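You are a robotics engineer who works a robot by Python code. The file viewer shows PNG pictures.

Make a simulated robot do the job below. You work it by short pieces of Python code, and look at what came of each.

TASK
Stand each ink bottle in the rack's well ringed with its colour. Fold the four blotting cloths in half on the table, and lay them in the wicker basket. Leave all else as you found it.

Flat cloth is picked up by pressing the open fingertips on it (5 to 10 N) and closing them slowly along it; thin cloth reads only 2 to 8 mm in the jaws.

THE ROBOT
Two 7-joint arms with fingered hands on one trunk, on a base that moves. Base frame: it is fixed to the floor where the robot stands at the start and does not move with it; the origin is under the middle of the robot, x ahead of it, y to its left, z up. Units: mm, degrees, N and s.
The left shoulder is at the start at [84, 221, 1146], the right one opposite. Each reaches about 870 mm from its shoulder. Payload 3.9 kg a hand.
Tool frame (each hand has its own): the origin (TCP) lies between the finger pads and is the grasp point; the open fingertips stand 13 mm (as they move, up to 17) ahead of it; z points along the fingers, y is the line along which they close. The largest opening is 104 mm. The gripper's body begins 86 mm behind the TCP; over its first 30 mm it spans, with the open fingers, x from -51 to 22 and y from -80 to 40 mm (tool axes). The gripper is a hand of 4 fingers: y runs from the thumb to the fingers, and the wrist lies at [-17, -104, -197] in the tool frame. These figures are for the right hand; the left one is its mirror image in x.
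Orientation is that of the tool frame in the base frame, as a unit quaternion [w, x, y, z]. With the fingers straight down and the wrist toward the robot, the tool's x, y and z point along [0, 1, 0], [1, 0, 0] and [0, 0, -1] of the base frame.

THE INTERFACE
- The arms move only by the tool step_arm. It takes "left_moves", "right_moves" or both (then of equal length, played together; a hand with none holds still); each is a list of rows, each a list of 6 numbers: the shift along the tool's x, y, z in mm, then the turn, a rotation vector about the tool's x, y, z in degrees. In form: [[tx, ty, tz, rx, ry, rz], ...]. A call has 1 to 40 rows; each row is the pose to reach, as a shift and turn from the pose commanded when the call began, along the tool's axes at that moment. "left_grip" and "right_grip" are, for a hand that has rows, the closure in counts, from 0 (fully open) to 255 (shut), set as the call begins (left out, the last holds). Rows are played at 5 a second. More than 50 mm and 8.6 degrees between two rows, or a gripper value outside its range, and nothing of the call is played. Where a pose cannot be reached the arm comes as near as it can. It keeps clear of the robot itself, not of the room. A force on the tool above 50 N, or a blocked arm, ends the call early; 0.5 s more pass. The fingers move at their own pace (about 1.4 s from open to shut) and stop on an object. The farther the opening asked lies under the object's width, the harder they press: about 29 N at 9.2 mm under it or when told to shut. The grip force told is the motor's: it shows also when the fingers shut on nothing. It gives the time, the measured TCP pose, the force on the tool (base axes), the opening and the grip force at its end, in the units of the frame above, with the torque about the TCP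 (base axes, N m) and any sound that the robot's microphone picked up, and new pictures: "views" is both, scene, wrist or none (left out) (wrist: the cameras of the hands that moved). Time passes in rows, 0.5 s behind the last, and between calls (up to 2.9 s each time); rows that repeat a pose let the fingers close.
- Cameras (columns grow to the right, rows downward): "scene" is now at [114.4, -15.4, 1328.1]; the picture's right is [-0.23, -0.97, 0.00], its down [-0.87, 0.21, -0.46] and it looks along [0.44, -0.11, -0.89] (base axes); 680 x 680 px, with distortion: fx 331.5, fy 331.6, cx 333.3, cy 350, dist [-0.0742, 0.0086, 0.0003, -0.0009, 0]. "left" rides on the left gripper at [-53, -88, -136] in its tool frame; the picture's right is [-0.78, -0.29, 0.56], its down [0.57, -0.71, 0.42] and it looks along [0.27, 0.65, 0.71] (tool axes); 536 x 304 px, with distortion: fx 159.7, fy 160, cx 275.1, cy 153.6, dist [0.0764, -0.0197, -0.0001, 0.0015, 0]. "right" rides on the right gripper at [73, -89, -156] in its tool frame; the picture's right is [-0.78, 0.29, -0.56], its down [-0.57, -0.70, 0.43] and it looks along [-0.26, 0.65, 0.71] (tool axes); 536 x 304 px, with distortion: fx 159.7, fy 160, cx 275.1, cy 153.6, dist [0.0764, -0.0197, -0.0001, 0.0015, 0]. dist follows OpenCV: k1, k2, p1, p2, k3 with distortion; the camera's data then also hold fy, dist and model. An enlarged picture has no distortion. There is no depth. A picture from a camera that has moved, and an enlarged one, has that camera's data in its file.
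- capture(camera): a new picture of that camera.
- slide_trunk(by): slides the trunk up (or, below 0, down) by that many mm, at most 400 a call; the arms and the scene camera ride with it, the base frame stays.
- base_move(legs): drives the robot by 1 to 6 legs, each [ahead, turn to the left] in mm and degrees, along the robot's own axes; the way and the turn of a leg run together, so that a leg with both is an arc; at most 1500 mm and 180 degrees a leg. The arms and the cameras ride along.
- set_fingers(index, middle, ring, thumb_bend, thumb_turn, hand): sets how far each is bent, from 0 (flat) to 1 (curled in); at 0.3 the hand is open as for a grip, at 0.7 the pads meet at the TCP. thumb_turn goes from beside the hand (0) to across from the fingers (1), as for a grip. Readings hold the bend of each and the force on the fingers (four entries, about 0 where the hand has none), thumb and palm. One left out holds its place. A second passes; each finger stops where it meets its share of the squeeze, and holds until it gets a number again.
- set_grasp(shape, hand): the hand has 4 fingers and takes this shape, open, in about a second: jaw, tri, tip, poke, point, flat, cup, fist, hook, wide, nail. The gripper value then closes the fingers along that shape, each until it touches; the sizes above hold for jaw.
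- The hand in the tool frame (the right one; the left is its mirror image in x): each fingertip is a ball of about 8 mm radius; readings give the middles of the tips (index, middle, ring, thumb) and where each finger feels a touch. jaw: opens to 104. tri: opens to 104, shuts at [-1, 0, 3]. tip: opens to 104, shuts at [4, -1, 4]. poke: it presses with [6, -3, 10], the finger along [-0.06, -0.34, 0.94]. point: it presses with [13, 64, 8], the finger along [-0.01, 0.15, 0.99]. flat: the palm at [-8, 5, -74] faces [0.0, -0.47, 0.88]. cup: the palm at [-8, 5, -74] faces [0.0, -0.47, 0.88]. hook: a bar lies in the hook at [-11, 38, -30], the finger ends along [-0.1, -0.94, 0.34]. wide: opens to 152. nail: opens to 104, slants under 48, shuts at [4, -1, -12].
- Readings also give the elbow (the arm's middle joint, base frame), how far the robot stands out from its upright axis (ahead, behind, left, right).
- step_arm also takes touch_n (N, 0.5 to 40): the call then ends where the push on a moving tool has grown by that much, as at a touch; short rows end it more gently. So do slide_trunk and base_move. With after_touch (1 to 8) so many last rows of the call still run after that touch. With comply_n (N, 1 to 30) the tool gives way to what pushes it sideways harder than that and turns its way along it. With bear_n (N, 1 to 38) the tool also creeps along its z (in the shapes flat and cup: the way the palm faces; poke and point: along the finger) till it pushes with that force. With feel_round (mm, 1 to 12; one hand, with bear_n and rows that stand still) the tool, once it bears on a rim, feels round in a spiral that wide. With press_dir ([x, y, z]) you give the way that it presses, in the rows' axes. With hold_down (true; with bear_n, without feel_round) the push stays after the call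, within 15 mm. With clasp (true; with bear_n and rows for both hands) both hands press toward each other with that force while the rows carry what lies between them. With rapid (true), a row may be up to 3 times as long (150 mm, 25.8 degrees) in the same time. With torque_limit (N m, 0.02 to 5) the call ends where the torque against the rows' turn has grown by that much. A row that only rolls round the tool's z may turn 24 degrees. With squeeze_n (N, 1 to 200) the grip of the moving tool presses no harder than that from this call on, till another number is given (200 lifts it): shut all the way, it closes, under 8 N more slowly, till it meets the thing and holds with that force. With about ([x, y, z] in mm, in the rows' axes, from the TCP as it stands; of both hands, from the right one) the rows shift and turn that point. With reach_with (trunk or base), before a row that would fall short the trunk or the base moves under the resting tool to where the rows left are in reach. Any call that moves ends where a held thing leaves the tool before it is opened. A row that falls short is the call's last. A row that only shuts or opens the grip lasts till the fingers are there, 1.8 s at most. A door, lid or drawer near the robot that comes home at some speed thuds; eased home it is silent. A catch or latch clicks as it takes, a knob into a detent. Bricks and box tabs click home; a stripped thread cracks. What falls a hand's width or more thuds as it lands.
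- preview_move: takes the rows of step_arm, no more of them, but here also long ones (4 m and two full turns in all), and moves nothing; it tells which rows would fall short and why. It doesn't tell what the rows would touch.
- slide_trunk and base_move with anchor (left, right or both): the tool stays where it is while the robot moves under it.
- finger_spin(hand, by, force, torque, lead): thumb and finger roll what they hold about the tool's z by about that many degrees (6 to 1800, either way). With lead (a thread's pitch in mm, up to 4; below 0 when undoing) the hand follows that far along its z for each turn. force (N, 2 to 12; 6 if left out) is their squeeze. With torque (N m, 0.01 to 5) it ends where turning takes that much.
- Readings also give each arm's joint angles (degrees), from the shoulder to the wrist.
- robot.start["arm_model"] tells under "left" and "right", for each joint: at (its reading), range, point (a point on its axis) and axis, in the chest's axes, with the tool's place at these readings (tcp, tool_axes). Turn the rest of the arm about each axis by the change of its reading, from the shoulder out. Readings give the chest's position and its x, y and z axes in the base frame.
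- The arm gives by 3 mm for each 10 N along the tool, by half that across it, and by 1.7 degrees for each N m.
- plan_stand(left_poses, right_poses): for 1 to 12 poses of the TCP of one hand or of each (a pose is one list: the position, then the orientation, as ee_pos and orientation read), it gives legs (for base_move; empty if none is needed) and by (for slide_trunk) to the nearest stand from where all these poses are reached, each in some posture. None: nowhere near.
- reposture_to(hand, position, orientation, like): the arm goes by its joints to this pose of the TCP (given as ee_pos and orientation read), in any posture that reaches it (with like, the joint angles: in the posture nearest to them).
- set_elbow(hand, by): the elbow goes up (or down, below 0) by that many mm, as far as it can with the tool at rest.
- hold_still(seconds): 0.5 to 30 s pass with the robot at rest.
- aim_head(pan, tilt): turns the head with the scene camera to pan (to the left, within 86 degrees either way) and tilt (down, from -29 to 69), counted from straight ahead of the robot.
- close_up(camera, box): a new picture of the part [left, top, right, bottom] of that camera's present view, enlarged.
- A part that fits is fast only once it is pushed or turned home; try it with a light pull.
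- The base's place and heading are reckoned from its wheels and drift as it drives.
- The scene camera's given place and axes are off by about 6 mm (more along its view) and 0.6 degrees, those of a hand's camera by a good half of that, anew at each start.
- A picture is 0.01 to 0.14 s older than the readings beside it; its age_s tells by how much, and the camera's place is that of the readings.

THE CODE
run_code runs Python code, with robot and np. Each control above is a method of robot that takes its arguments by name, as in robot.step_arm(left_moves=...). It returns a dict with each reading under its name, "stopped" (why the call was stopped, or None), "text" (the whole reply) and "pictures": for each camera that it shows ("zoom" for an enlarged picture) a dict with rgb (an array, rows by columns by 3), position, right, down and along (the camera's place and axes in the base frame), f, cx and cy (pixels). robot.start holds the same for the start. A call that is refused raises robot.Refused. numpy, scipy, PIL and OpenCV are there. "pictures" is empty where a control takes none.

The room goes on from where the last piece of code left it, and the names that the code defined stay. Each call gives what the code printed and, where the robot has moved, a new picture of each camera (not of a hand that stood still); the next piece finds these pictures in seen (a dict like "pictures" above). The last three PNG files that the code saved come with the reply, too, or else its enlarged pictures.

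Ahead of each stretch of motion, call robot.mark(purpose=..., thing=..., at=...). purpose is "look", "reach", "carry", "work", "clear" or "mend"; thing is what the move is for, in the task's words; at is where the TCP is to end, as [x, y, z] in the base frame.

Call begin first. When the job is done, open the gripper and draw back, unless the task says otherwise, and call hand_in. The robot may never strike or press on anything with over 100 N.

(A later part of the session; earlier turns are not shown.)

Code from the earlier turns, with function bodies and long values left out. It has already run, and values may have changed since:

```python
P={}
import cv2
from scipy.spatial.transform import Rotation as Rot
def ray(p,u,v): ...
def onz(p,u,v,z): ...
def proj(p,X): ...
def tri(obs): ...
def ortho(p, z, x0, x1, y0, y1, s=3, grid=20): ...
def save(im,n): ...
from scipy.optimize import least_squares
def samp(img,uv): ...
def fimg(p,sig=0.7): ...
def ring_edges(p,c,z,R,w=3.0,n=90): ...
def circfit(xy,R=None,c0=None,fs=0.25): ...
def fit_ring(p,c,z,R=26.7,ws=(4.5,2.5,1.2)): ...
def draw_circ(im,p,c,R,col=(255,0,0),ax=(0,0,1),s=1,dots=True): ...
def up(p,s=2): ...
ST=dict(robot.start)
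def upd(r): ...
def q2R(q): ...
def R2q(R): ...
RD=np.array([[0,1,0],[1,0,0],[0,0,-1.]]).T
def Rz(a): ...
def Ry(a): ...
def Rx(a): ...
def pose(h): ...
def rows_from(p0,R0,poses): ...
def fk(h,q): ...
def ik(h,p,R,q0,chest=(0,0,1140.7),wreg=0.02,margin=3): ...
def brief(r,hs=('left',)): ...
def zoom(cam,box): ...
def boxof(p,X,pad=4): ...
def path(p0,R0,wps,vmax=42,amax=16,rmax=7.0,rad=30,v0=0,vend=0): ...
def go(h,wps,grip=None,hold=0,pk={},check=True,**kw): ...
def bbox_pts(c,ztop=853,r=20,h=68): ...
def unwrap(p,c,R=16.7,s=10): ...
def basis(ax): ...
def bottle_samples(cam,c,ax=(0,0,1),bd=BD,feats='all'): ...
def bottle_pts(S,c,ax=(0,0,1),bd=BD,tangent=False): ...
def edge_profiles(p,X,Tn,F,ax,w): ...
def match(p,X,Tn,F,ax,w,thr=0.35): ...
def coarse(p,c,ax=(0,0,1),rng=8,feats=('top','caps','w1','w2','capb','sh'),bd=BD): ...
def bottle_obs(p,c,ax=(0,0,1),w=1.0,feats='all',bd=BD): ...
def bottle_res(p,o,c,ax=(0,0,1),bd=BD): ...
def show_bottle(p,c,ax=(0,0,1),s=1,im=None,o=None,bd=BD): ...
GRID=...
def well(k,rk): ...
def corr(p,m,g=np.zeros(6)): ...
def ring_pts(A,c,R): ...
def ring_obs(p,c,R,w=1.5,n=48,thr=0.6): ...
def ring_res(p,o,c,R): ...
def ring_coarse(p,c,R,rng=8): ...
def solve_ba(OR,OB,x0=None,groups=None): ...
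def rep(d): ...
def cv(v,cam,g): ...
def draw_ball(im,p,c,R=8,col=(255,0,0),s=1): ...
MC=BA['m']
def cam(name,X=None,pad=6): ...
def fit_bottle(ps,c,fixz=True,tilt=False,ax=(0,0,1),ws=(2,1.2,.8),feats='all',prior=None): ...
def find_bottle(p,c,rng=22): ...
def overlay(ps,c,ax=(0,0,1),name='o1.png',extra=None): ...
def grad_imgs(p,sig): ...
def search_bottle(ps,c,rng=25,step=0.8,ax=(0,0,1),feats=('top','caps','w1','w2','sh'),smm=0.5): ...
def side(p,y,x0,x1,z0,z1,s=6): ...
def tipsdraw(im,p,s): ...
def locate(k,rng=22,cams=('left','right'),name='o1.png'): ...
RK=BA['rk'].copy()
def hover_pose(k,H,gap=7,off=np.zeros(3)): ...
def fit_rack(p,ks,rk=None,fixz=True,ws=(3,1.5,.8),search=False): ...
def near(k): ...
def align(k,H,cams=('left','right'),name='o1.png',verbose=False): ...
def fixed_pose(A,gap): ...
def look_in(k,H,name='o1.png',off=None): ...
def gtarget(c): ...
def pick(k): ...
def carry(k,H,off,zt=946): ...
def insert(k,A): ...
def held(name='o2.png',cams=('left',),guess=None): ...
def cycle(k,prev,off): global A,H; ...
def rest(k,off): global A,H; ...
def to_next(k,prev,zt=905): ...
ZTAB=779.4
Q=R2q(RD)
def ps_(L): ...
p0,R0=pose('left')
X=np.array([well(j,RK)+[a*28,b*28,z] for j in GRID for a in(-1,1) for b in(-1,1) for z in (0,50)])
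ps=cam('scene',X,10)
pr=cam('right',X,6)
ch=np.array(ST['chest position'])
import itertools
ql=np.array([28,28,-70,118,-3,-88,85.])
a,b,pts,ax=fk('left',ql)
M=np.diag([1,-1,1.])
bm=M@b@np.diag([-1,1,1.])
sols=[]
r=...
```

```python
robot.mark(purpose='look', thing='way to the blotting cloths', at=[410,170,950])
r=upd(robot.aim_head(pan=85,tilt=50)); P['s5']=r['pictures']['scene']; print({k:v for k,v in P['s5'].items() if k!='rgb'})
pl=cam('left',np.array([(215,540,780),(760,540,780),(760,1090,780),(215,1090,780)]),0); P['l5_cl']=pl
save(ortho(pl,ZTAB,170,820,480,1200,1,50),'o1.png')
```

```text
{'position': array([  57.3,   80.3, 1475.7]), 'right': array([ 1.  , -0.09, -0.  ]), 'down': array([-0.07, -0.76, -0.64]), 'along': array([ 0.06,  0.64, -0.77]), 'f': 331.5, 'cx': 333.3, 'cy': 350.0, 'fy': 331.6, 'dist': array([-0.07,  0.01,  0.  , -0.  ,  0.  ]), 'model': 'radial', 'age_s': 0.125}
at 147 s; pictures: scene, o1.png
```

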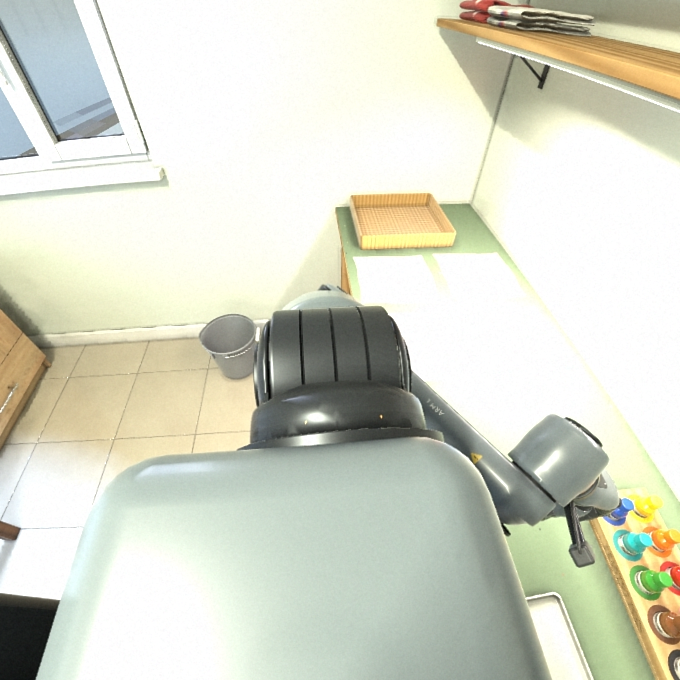

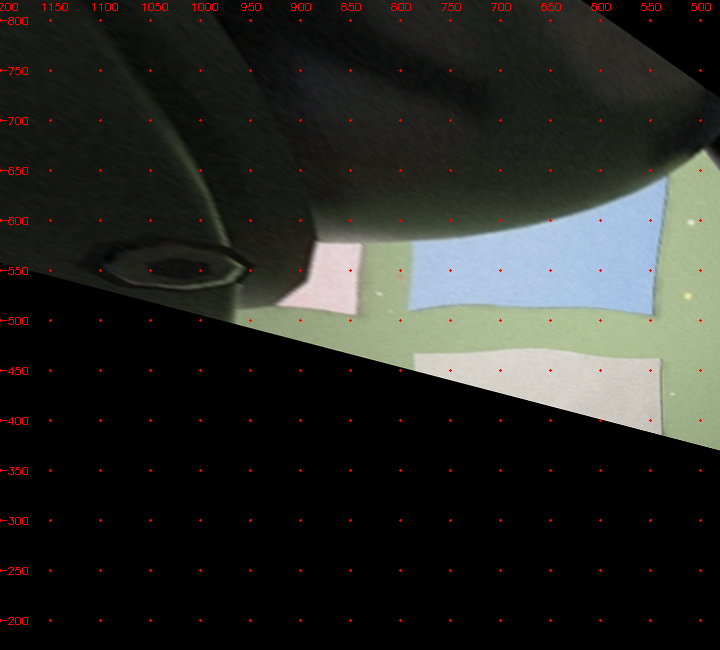

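```python
s5=corr(P['s5'],MC['scene']); s1=corr(P['s1'],MC['scene'])
print('bin rim',tri([(s5,228,334),(s1,38,458)]),'foot',onz(s5,237,368,0),'rim l/r',onz(s5,199,340,280),onz(s5,257,328,280))
for z in (0,450,750): print(z,'dark',onz(s5,58,600,z),onz(s5,38,675,z),'leg',onz(s5,17,533,z))
print('wall foot',onz(s5,150,340,0),'sill',onz(s5,163,178,900),'cabinet',onz(s5,50,367,0))
z1=zoom('scene',[0,480,140,679]); z2=zoom('scene',[325,180,525,330]); P['s5_bk']=z2; z3=zoom('scene',[340,240,540,400])
save(z1['rgb'],'o1.png'); save(z2['rgb'],'o2.png'); save(z3['rgb'],'o3.png')
```

```text
bin rim (array([-366.85, 1243.27,  271.56]), [4.5, 4.5]) foot [-385.89 1234.39    0.  ] rim l/r [-506.46 1204.8   280.  ] [-225.43 1259.86  280.  ]
0 dark [-976.94  182.22    0.  ] [-966.34  -39.01    0.  ] leg [-1257.32   428.5      0.  ]
450 dark [-659.68  150.82  450.  ] [-652.32   -2.79  450.  ] leg [-854.38  321.84  450.  ]
750 dark [-448.17  129.89  750.  ] [-442.97   21.35  750.  ] leg [-585.74  250.74  750.  ]
wall foot [-947.53 1497.83    0.  ] sill [-551.05 1600.36  900.  ] cabinet [-1511.95  1337.07     0.  ]
at 147 s; pictures: o1.png, o2.png, o3.png
```

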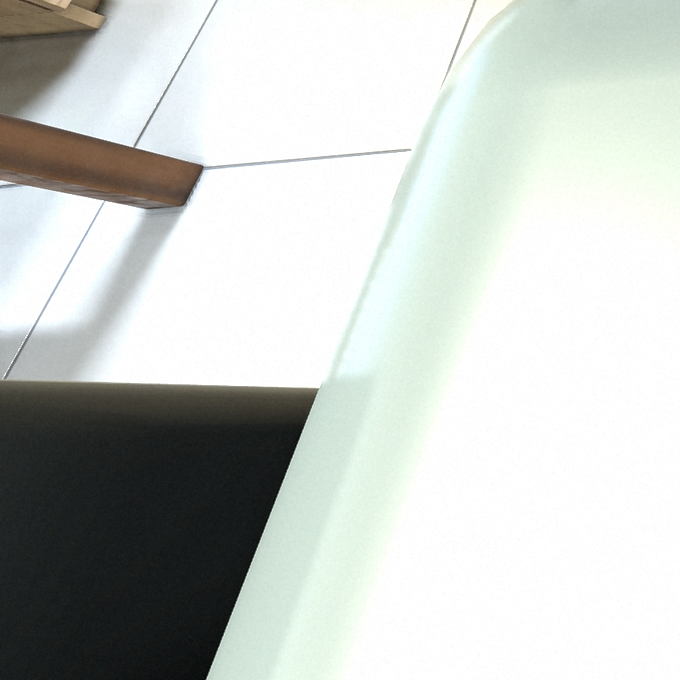

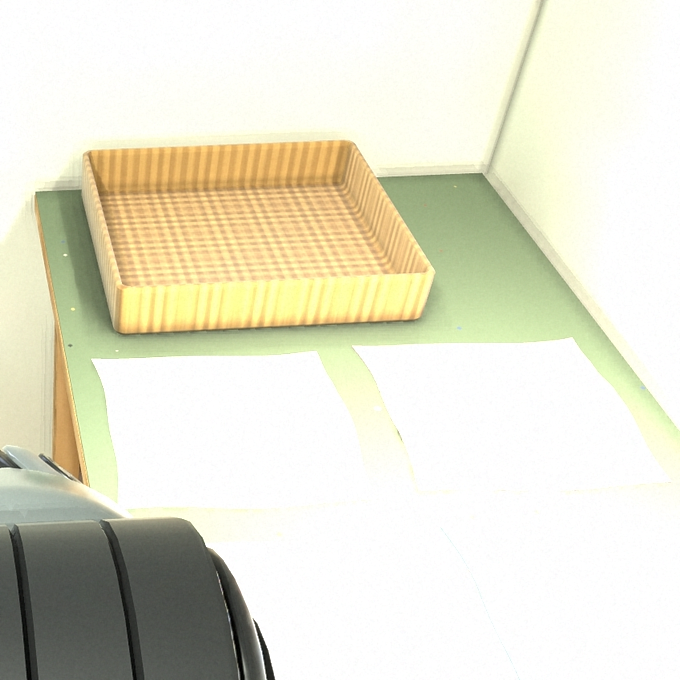

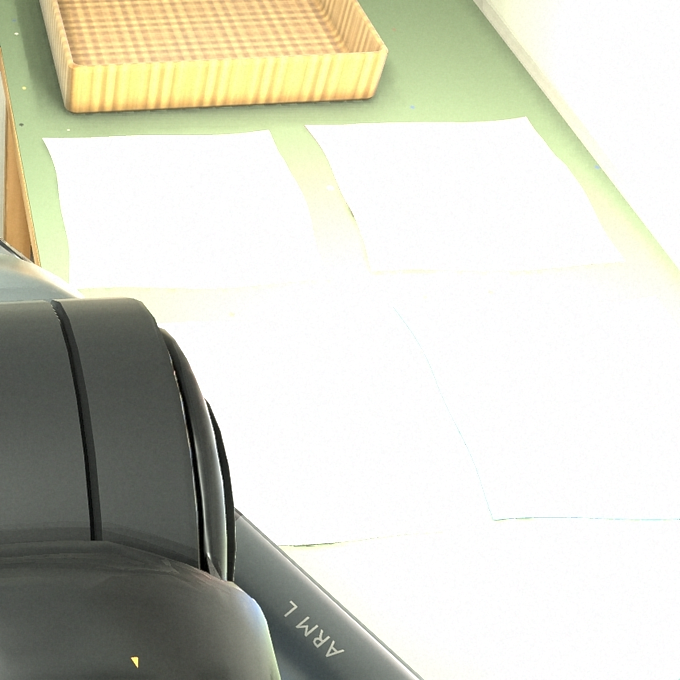

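```python
robot.mark(purpose='reach', thing='blotting cloths', at=[280,985,950])
upd(robot.aim_head(pan=0,tilt=54))
r=brief(robot.base_move(legs=[[-130,0],[0,90],[815,0],[0,-90]]),('left','right'))
print(r['robot x, y, heading'],r['chest position'],r['stands out'])
P['s6']=r['pictures']['scene']
```

```text
t=162.1 stopped=None
 left: pos [294.6, 982.5, 949.4] q [0.003, 0.724, 0.69, -0.002] F [-0.2, 0.0, -0.1] M [0.01, -0.03, 0.01] w 41.3 gf 0.1
   tips [[-8.8, 28.8, 3.9], [10.7, 28.5, 3.9], [30.2, -6.6, -53.4], [-0.2, -30.0, 3.1]] ff [0.0, 0.1, 0.0, 0.0, 0.1, 0.0] j [-1.6, 57.0, -40.1, 143.8, 6.1, -78.5, 63.8]
 right: pos [216.3, 454.5, 1122.2] q [0.004, 0.722, 0.692, 0.004] F [-0.1, -0.3, 0.0] M [0.04, -0.01, 0.03] w 103.7 gf 0.1
   tips [[12.1, 59.0, 2.9], [-11.2, 60.5, 3.8], [-35.5, 59.6, -0.3], [1.0, -59.8, 1.2]] ff [0.0, 0.0, 0.0, 0.1, 0.0, 0.0] j [-3.3, 26.5, 50.5, 139.2, -127.1, 114.4, 172.3]
[-124.9, 825.6, -2.6] [-122.4, 831.0, 1272.8] [480.0, 240.0, 530.0, 480.0]
at 162 s; pictures: scene, right, left
```

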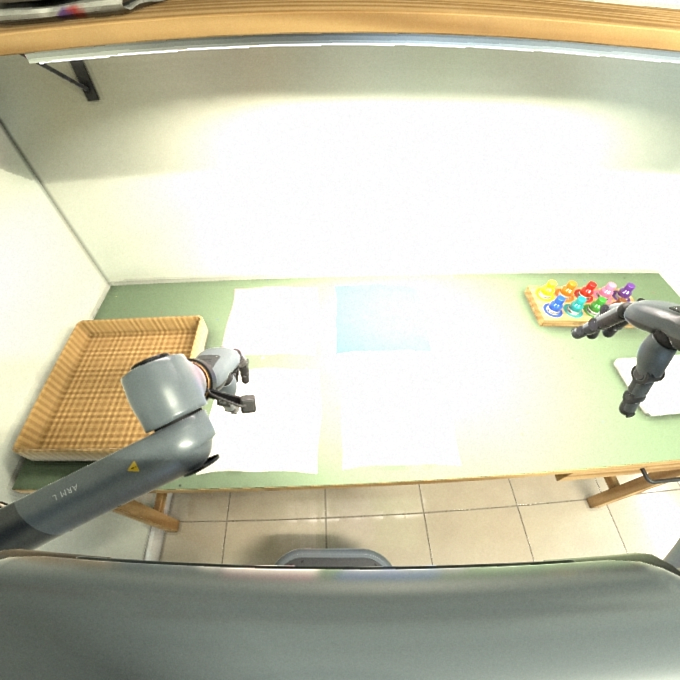

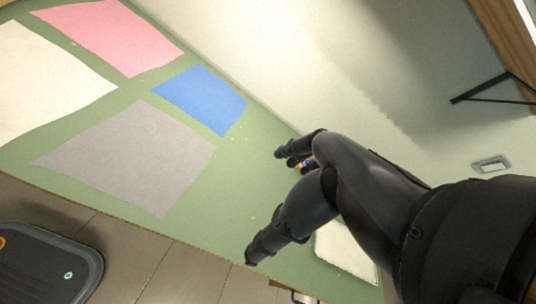

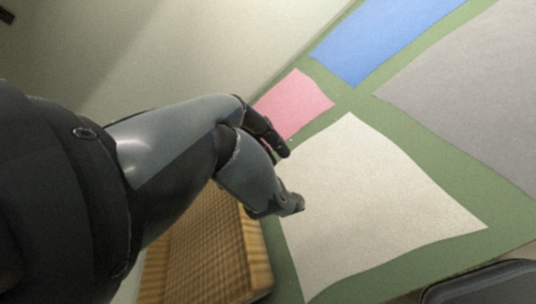

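```python
GR=np.zeros(6)
ALLC=np.array([(200,500,780),(790,500,780),(790,1130,780),(200,1130,780)])
ps=cam('scene',ALLC,4); pr=cam('right'); pl=cam('left'); P['s6_c']=ps; P['r6']=pr; P['l6']=pl
def ortho(p,z,x0,x1,y0,y1,s=3,grid=20):
    H=int((x1-x0)*s); W=int((y1-y0)*s)
    xs=x1-(np.arange(H)+.5)/s; ys=y1-(np.arange(W)+.5)/s
    X=np.stack([np.repeat(xs,W),np.tile(ys,H),np.full(H*W,z)],1)
    uv=proj(p,X); D=X-p['position']; dz=D@p['along']; bad=(dz<=0)|(np.linalg.norm(D,axis=1)>2.35*dz); uv[bad]=-10
    uv=uv.reshape(H,W,2).astype(np.float32)
    im=cv2.remap(np.ascontiguousarray(p['rgb']),uv[...,0],uv[...,1],cv2.INTER_CUBIC)
    if grid:
        for x in range(int(np.ceil(x0/grid))*grid,int(x1)+1,grid):
            v=int((x1-x)*s); cv2.putText(im,str(x),(1,v+4),0,.35,(255,0,0),1)
            for y in range(int(np.ceil(y0/grid))*grid,int(y1)+1,grid): cv2.circle(im,(int((y1-y)*s),v),1,(255,0,0),-1)
        for y in range(int(np.ceil(y0/grid))*grid,int(y1)+1,grid):
            cv2.putText(im,str(y),(int((y1-y)*s)-10,10),0,.35,(255,0,0),1)
    return im
save(np.hstack([ortho(p,ZTAB+1,160,830,490,1160,1,50) for p in (pr,pl)]),'o1.png')
save(ortho(ps,ZTAB+1,160,830,490,1500,1.2,50),'o2.png')
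z1=cam('left',np.array([(215,845,780),(330,845,780),(215,1000,780),(330,1000,780)]),4)
z2=cam('left',np.array([(430,770,780),(530,770,780),(430,870,780),(530,870,780)]),2)
save(np.vstack([up(z1,1.6),up(z2,1.6)]),'o3.png')
```

```text
at 162 s; pictures: o1.png, o2.png, o3.png
```

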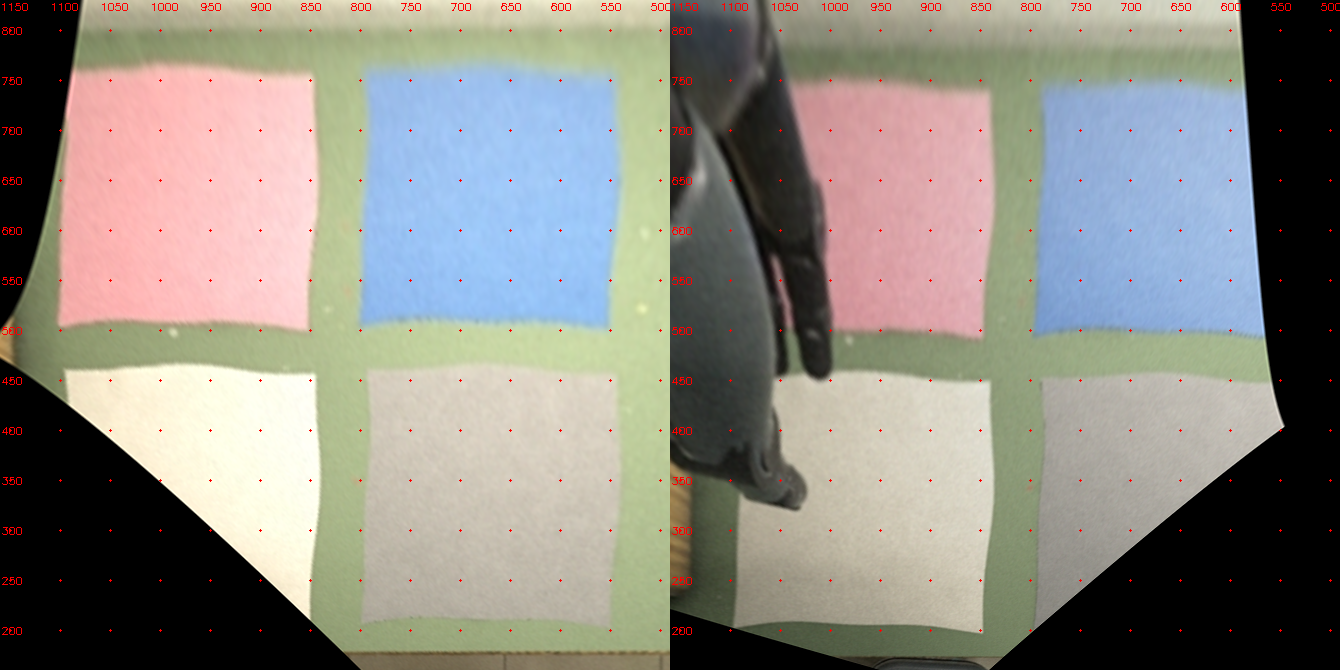

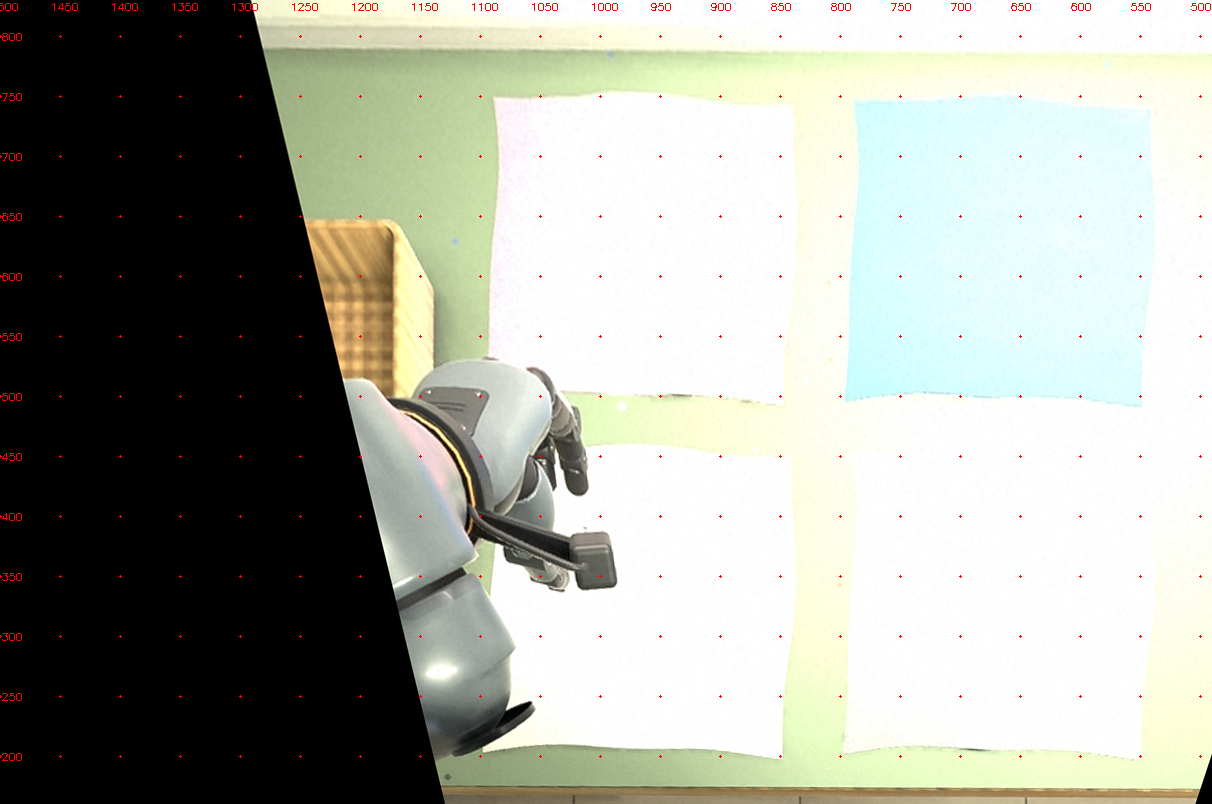

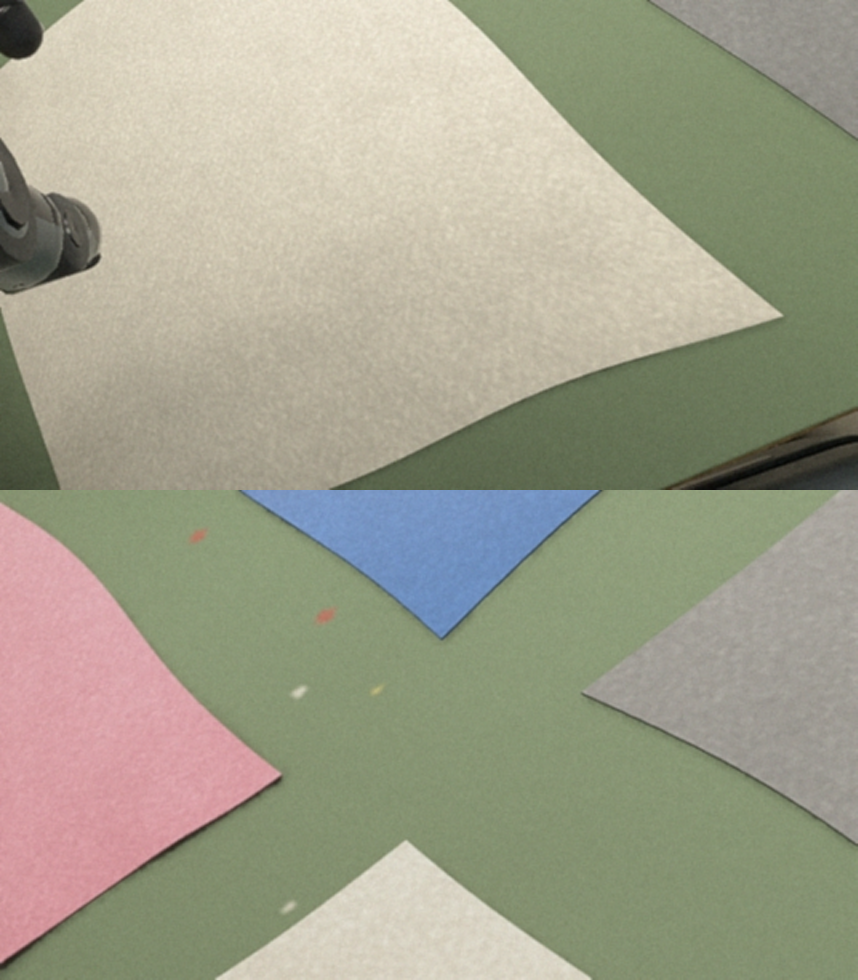

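```python
def rob():
    c=np.array(ST['chest position']); A=np.array(ST['chest axes']).T; return c,A
def ikw(h,p,R,q0=None,chest=None,**kw):
    c,A=rob() if chest is None else chest
    return ik(h,A.T@(np.array(p)-c),A.T@R,np.array(ST[h+'_joint angles'] if q0 is None else q0,float),chest=(0,0,0),**kw)
RC=Rz(-1.3)@RD
q,e=ikw('right',(236,572,900),RC,[0,45,-40,135,5,-70,60],margin=5); c,A_=rob(); print(q.round(),e,A_@fk('right',q)[2][3]+c)
for t in [(236,572,792),(330,570,860),(400,568,800)]:
    for pit in (0,30):
        qq,e=ikw('right',t,Ry(pit)@RC,q); print(t,pit,qq.round(),round(e,1))
robot.mark(purpose='reach', thing='grey blotting cloth', at=[236,572,792])
try:
    r=brief(robot.reposture_to(hand='right',position=[236,572,900],orientation=[float(x) for x in R2q(RC)],like=[float(x) for x in q]),('left','right'))
    print(r['right_elbow'])
    r=upd(robot.set_grasp(shape='tri',hand='right'))
except robot.Refused as ex: print('refused',ex)
```

```text
[-32. -18. -10. 139.  -9. -74. -17.] 2.45720621537363 [-168.31  711.29 1021.73]
(236, 572, 792) 0 [-35. -17.  -6. 123.  -3. -55. -19.] 0.0
(236, 572, 792) 30 [-11. -12.  -1. 110. -12. -92.  -8.] 0.0
(330, 570, 860) 0 [-13. -15.  -2. 120.  -8. -70. -11.] 0.0
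(330, 570, 860) 30 [   9.   -7.    3.  102.   -8. -103.   -4.] 0.0
(400, 568, 800) 0 [ -1. -10.   2.  99.  -6. -60.  -7.] 0.0
(400, 568, 800) 30 [ 20.  -1.   3.  78.  -2. -90.   2.] 0.0
t=166.4 stopped=None
 left: pos [294.5, 983.0, 949.1] q [0.003, 0.724, 0.69, -0.002] F [-0.2, 0.0, 0.1] M [-0.01, -0.02, 0.0] w 41.3 gf 0.0
   tips [[-8.8, 28.8, 3.9], [10.7, 28.5, 3.9], [30.2, -6.6, -53.4], [-0.2, -30.0, 3.1]] ff [0.0, 0.0, 0.1, 0.0, 0.0, 0.0] j [-1.6, 57.0, -40.1, 143.8, 6.1, -78.5, 63.8]
 right: pos [236.2, 572.9, 899.9] q [-0.001, 0.714, 0.7, 0.002] F [0.1, -0.3, 0.0] M [0.04, 0.02, 0.03] w 103.7 gf 0.1
   tips [[12.1, 59.0, 2.9], [-11.2, 60.5, 3.8], [-35.5, 59.6, -0.3], [1.0, -59.8, 1.2]] ff [0.0, 0.0, 0.0, 0.0, 0.1, 0.2] j [-33.1, 9.2, -15.0, 140.8, -2.3, -70.5, 7.7]
[-206.9, 583.0, 1018.1]
at 167 s; pictures: scene, right
```

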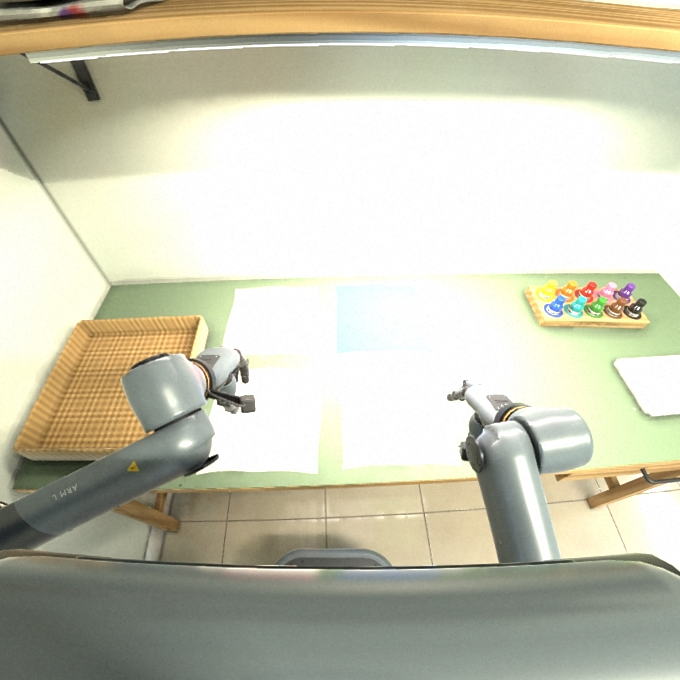

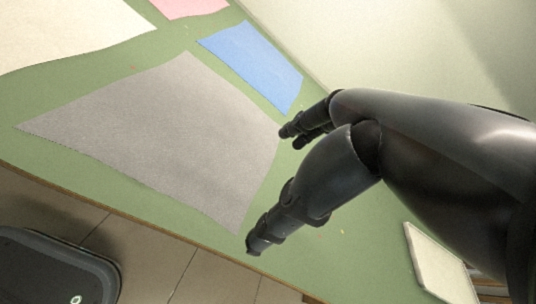

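```python
pr=cam('right'); pl=cam('left')
save(np.hstack([ortho(p,ZTAB+1.5,165,505,505,835,2.2,20) for p in (pr,pl)]),'o1.png')
def path2(wl,wr,**pk):
    """two hands along their waypoints, with equal row count"""
    out={}
    for h,w in (('left',wl),('right',wr)):
        if w is not None: out[h]=path(*pose(h),w,**pk)
    n=max(len(v) for v in out.values())
    for h,w in (('left',wl),('right',wr)):
        if w is not None and len(out[h])<n:
            lo,hi=0.02,1.0
            for _ in range(25):
                f=(lo+hi)/2; k=dict(vmax=42,amax=16,rmax=7.); k.update(pk); k['vmax']*=f; k['rmax']*=f; k['amax']*=f*f
                ps=path(*pose(h),w,**k)
                if len(ps)==n: break
                if len(ps)>n: lo=f
                else: hi=f
            out[h]=ps[:n]+[ps[-1]]*(n-len(ps)); out[h][-1]=ps[-1]
    return out
def play(ps,grip=None,hold=0,check=True,dry=False,**kw):
    a={h+'_moves':rows_from(*pose(h),list(v)+[v[-1]]*hold) for h,v in ps.items()}
    if check or dry:
        t=robot.preview_move(**a)['text']
        if dry: return t
        if 'fall short' in t: raise RuntimeError(t)
    if grip is not None:
        for h in ps: a[h+'_grip']=int(grip)
    return upd(robot.step_arm(**a,**kw))
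L=[((237,762,860),RC),((237,762,792),RC),((310,760,850),Ry(15)@RC),((390,758,800),Ry(35)@RC)]
Rr=[((235,572,860),RC),((235,572,792),RC),((308,570,850),Ry(15)@RC),((388,568,800),Ry(35)@RC)]
print(play({'left':L,'right':Rr},dry=True))
print(Ry(30)@RC)
```

```text
every row is in reach
left fingertips at the last pose, as now bent (base frame): [[411.0, 748.0, 780.0], [412.0, 768.0, 780.0], [416.0, 787.0, 848.0], [364.0, 758.0, 815.0]]
right fingertips at the last pose, as now bent (base frame): [[434.0, 577.0, 763.0], [434.0, 554.0, 762.0], [408.0, 537.0, 843.0], [338.0, 568.0, 833.0]]
[[ 0.02  0.87 -0.5 ]
 [ 1.   -0.02  0.  ]
 [-0.01 -0.5  -0.87]]
at 167 s; pictures: scene, o1.png
```

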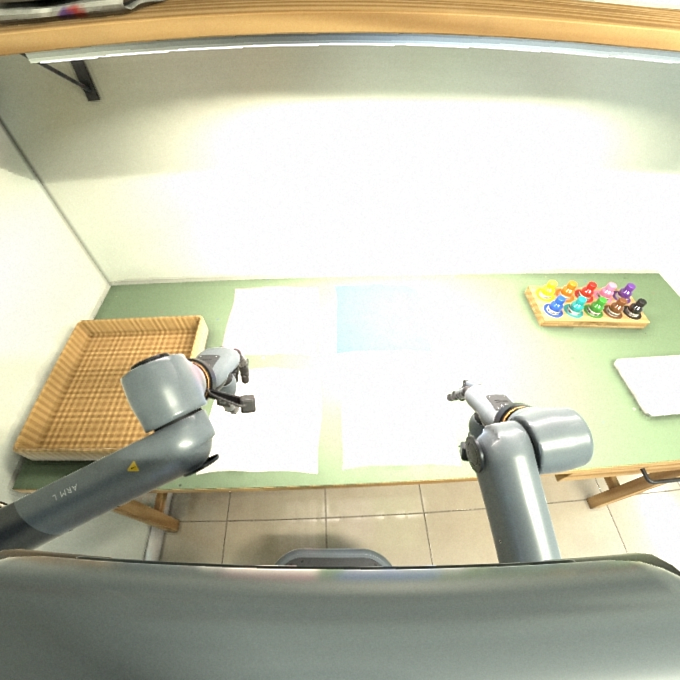

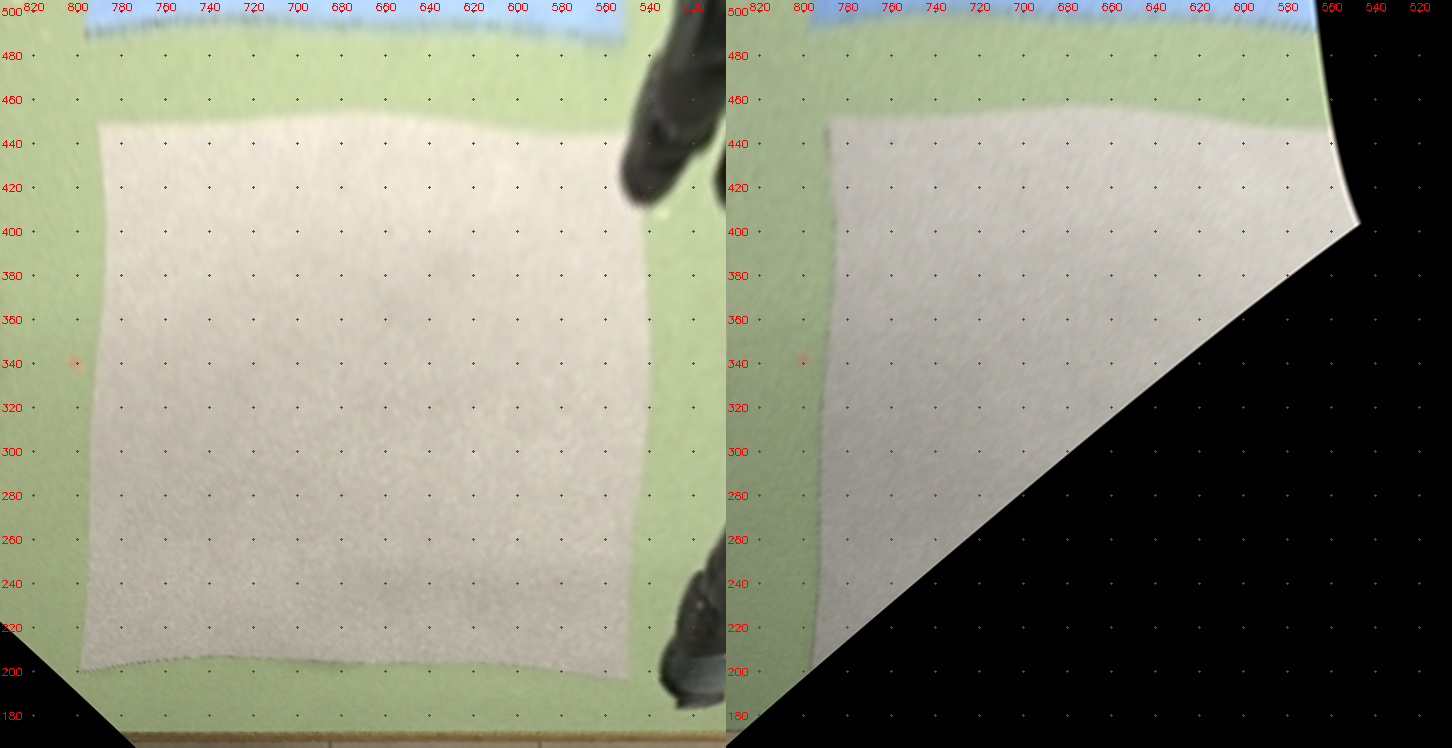

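```python
RC=Rz(-1.2)@RD
robot.mark(purpose='reach', thing='grey blotting cloth', at=[243,768,792])
ps=path2([((243,768,850),RC,45),((243,768,797),RC)],[((239,579,850),RC,30),((239,579,797),RC)])
r=brief(play(ps,grip=152),('left','right'))
def tipsw(h):
    p0,R0=pose(h); return (p0+np.array(ST[h+'_fingertips'])@R0.T)[[0,1,3]]
def handviews(name='o1.png',r=55,s=1.5,gain=1.25,balls=False):
    ims=[]; out={}
    for h in ('left','right'):
        p0,_=pose(h); X=np.array([p0+[a*r,b*r,-12] for a in(-1,1) for b in(-1,1)]); p=cam(h,X,0); out[h]=p
        im=np.clip(up(p,s)*gain,0,255).astype(np.uint8)
        if balls:
            for t in tipsw(h): draw_circ(im,p,[t[0],t[1],ZTAB+2],3,(255,0,0),s=s)
        ims.append(im)
    save(np.hstack(ims),name); return out
handviews(balls=True); print(tipsw('left'),tipsw('right'))
```

```text
t=169.7 stopped=None
 left: pos [243.1, 766.9, 796.9] q [0.001, 0.714, 0.7, 0.002] F [-0.3, 0.0, 0.1] M [-0.01, -0.03, 0.0] w 41.3 gf 0.0
   tips [[-8.8, 28.8, 3.9], [10.7, 28.5, 3.9], [30.2, -6.6, -53.4], [-0.2, -30.0, 3.1]] ff [0.0, 0.1, 0.0, 0.0, 0.0, 0.0] j [11.3, 19.2, -75.3, 104.1, -21.6, -82.3, 83.1]
 right: pos [239.0, 578.3, 796.4] q [0.003, 0.715, 0.699, -0.002] F [0.1, -0.2, 0.0] M [0.03, 0.01, 0.02] w 42.0 gf 0.0
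   tips [[9.3, 29.2, 3.8], [-11.4, 29.9, 3.9], [-29.9, -6.9, -54.9], [-0.2, -30.1, 2.7]] ff [0.0, 0.1, 0.1, 0.0, 0.0, 0.1] j [-33.7, 12.7, -18.2, 123.6, -5.8, -52.2, 14.3]
  left joints allow a turn about the tool's z of: [100.0, -40.0]
  right joints allow a turn about the tool's z of: [10.0, -290.0]
[[271.74 757.54 793.11]
 [271.82 777.04 793.14]
 [213.12 767.3  793.67]] [[268.41 586.91 792.58]
 [268.64 566.2  792.63]
 [208.91 578.76 793.66]]
at 170 s; pictures: scene, right, left, o1.png
```

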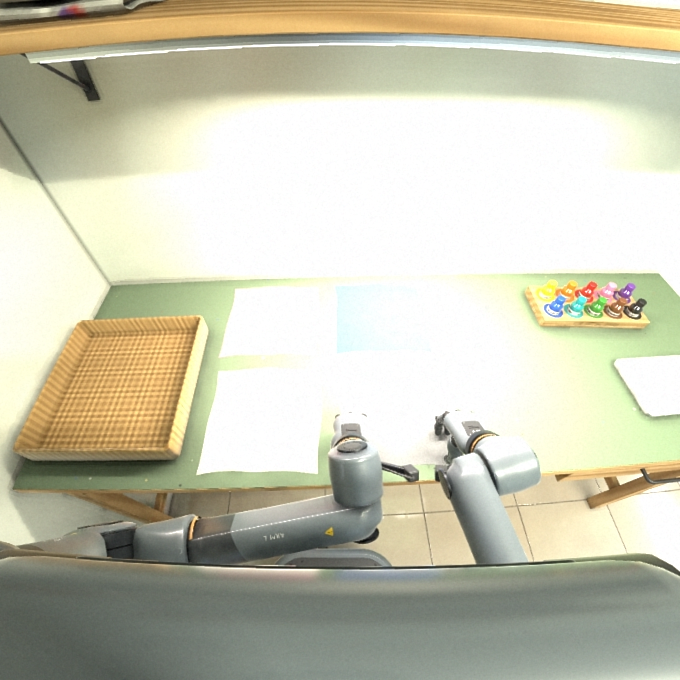

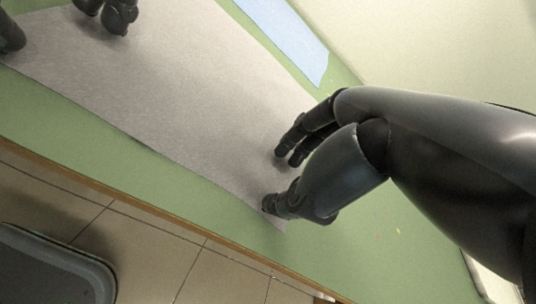

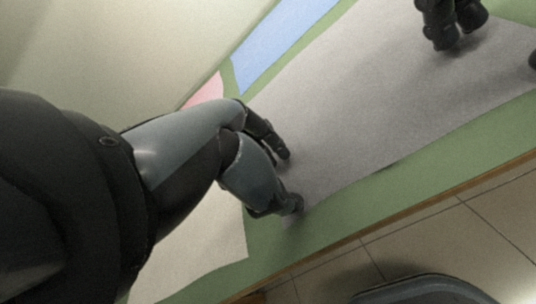

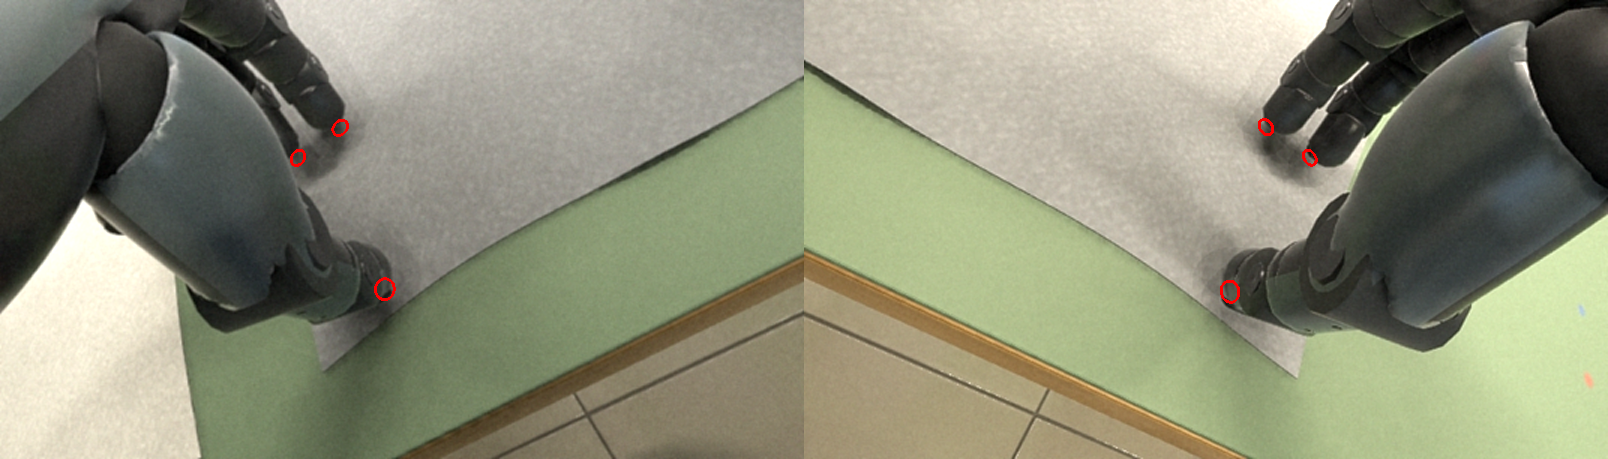

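```python
Z=[[0]*6]
robot.mark(purpose='work', thing='grey blotting cloth', at=[243,768,790])
r=brief(upd(robot.step_arm(left_moves=Z*5,right_moves=Z*5,bear_n=7,squeeze_n=25)),('left','right'))
def crossviews(name='o2.png',r=60,s=1.5,gain=1.25):
    ims=[]
    for h,o in (('right','left'),('left','right')):
        p0,_=pose(o); X=np.array([p0+[a*r,b*r*.6,z] for a in(-1,1) for b in(-1,1) for z in (-15,25)]); p=cam(h,X,0)
        ims.append(np.clip(up(p,s)*gain,0,255).astype(np.uint8))
    save(np.hstack(ims),name)
handviews('o1.png'); crossviews('o2.png')
```

```text
t=171.1 stopped=None
 left: pos [243.5, 767.9, 791.9] q [0.001, 0.714, 0.7, 0.001] F [0.3, 1.5, 8.6] M [-0.01, 0.05, -0.03] w 41.9 gf 0.1
   tips [[-8.8, 28.8, 3.9], [10.7, 28.5, 3.9], [30.2, -6.6, -53.4], [-0.2, -30.0, 3.1]] ff [0.0, 0.0, 0.0, 0.0, 3.1, 0.0] j [11.1, 19.2, -75.2, 103.2, -21.8, -81.4, 83.5]
 right: pos [238.2, 578.4, 792.3] q [0.002, 0.715, 0.699, -0.003] F [0.1, 0.1, 7.1] M [0.04, 0.28, 0.02] w 42.1 gf 0.1
   tips [[9.3, 29.2, 3.8], [-11.4, 29.9, 3.9], [-29.9, -6.9, -54.9], [-0.2, -30.1, 2.7]] ff [0.0, 0.1, 0.0, 0.0, 0.2, 0.1] j [-33.5, 12.6, -18.1, 122.7, -5.7, -51.8, 14.3]
  left_mean force: [0.07, 0.62, 4.85]
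  left_touch: [None, None, None, [-3.1, -34.3, 14.3]]
  right_mean force: [0.17, -0.28, 4.92]
  left joints allow a turn about the tool's z of: [100.0, -40.0]
  right joints allow a turn about the tool's z of: [10.0, -290.0]
at 171 s; pictures: scene, right, left, o1.png, o2.png
```

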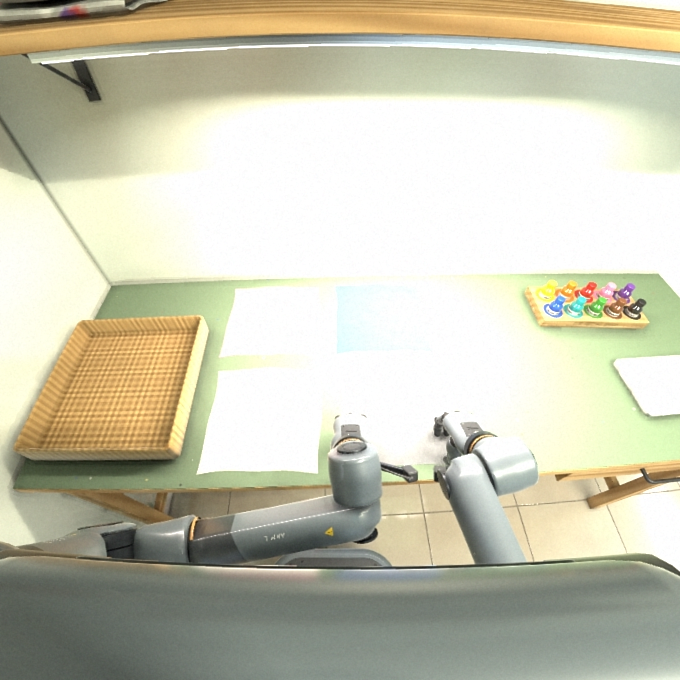

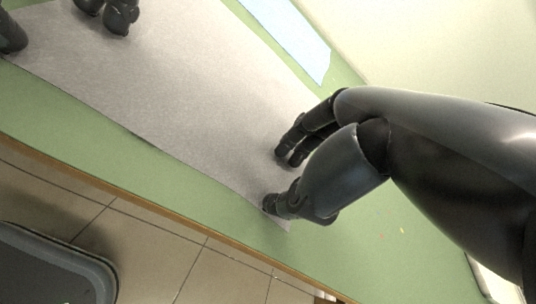

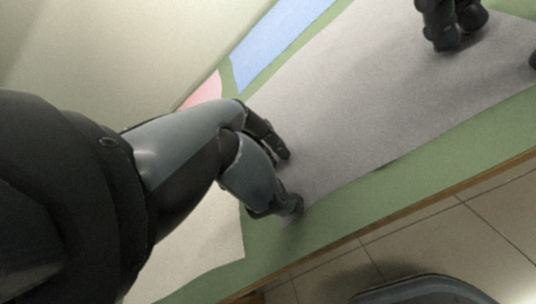

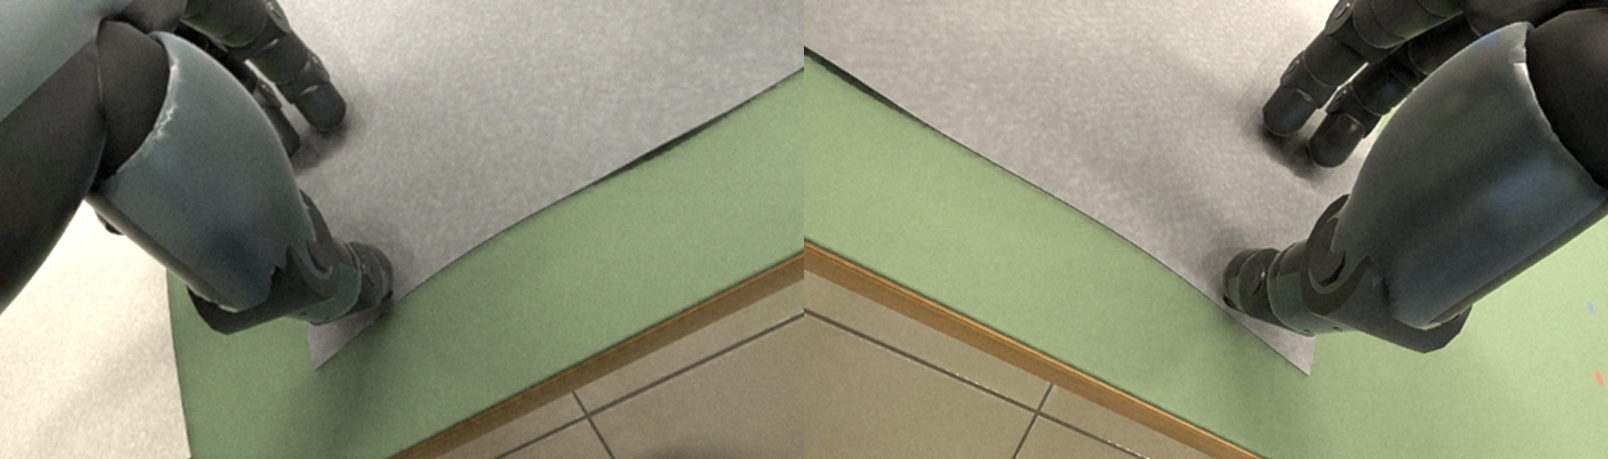

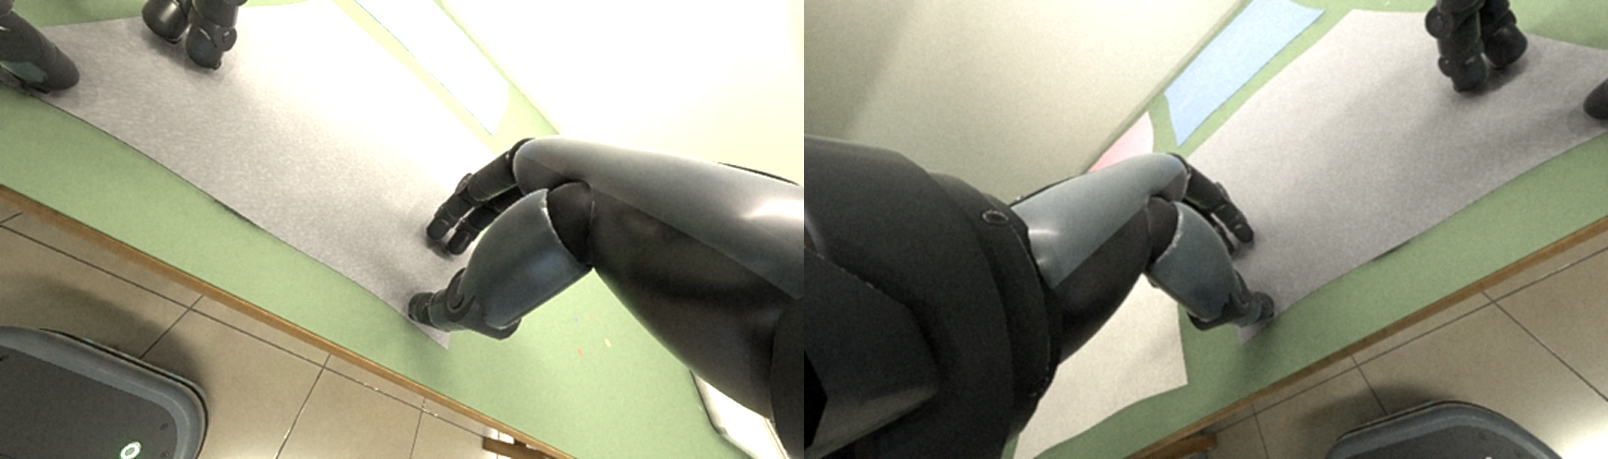

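```python
p0,R0=pose('right'); rw=rows_from(p0,R0,[(p0,Ry(1.2)@R0),(p0,Ry(2.2)@R0),(p0,Ry(2.2)@R0)])
r=brief(upd(robot.step_arm(left_moves=Z*3,right_moves=rw,bear_n=7)),('left','right'))
```

```text
t=171.8 stopped=None
 left: pos [243.6, 768.0, 791.8] q [0.002, 0.714, 0.7, 0.002] F [0.7, 1.0, 6.2] M [0.04, 0.01, -0.08] w 42.8 gf 0.0
   tips [[-8.8, 28.8, 3.9], [10.7, 28.5, 3.9], [30.2, -6.6, -53.4], [-0.2, -30.0, 3.1]] ff [0.0, 0.1, 0.0, 0.1, 2.0, 0.0] j [11.1, 19.2, -75.2, 103.2, -21.8, -81.4, 83.4]
 right: pos [238.7, 578.2, 792.4] q [-0.009, 0.714, 0.7, -0.011] F [-0.4, 0.4, 6.2] M [0.06, -0.19, 0.04] w 42.1 gf 0.0
   tips [[9.7, 27.7, 3.8], [-11.4, 29.9, 3.9], [-29.9, -6.9, -54.9], [-0.2, -30.1, 2.7]] ff [0.0, 0.0, 0.1, 0.0, 0.0, 0.0] j [-32.4, 13.0, -18.0, 122.7, -4.6, -54.2, 14.2]
  left_touch: [None, None, None, [-3.6, -33.7, 12.6]]
  left joints allow a turn about the tool's z of: [100.0, -40.0]
  right joints allow a turn about the tool's z of: [10.0, -290.0]
at 172 s; pictures: scene
```

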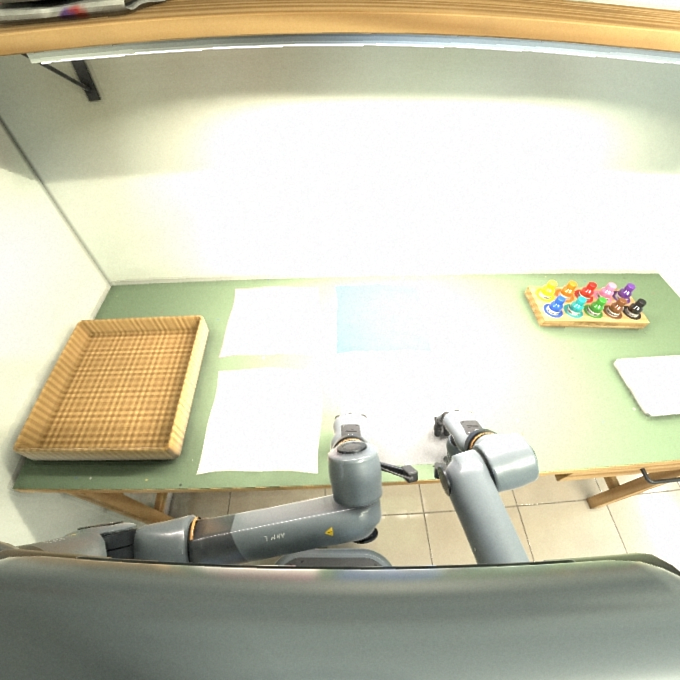

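```python
p0,R0=pose('right'); rw=rows_from(p0,R0,[(p0,Ry(-0.9)@R0)]*6)
r=brief(upd(robot.step_arm(left_moves=Z*6,right_moves=rw,bear_n=7,left_grip=255,right_grip=255,squeeze_n=25)),('left','right'))
def crossviews(name='o2.png',s=1.5,gain=1.25):
    ims=[np.clip(up(zoom('right',[0,0,150,90]),s)*gain,0,255).astype(np.uint8),np.clip(up(zoom('left',[385,0,535,90]),s)*gain,0,255).astype(np.uint8)]
    save(np.hstack(ims),name)
handviews('o1.png'); crossviews('o2.png')
```

```text
t=173.5 stopped=None
 left: pos [242.9, 766.7, 792.5] q [0.003, 0.714, 0.7, 0.001] F [-1.4, -0.5, 8.7] M [0.02, 0.09, -0.01] w 10.9 gf 0.0
   tips [[-8.4, 19.1, 3.7], [11.7, 7.3, 3.9], [30.2, -6.6, -53.4], [-0.2, -14.7, 3.3]] ff [0.0, 0.0, 0.1, 0.0, 3.9, 0.0] j [11.1, 19.1, -75.3, 103.2, -21.9, -81.4, 83.5]
 right: pos [239.2, 578.5, 792.7] q [-0.006, 0.714, 0.7, -0.008] F [0.4, 0.4, 7.4] M [0.08, -0.16, 0.01] w 11.1 gf 0.1
   tips [[9.1, 27.2, 4.0], [-10.7, 4.4, 3.7], [-29.9, -6.9, -54.9], [0.4, -13.5, 2.3]] ff [0.0, 0.1, 0.0, 0.0, 0.0, 0.0] j [-32.5, 12.9, -18.1, 122.7, -4.8, -53.7, 14.3]
  left_mean force: [-0.05, -0.05, 7.29]
  left_touch: [None, None, None, [-3.3, -19.0, 12.7]]
  right_mean force: [1.13, 0.48, 7.98]
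  left joints allow a turn about the tool's z of: [100.0, -40.0]
  right joints allow a turn about the tool's z of: [10.0, -290.0]
at 175 s; pictures: scene, right, left, o1.png, o2.png
```

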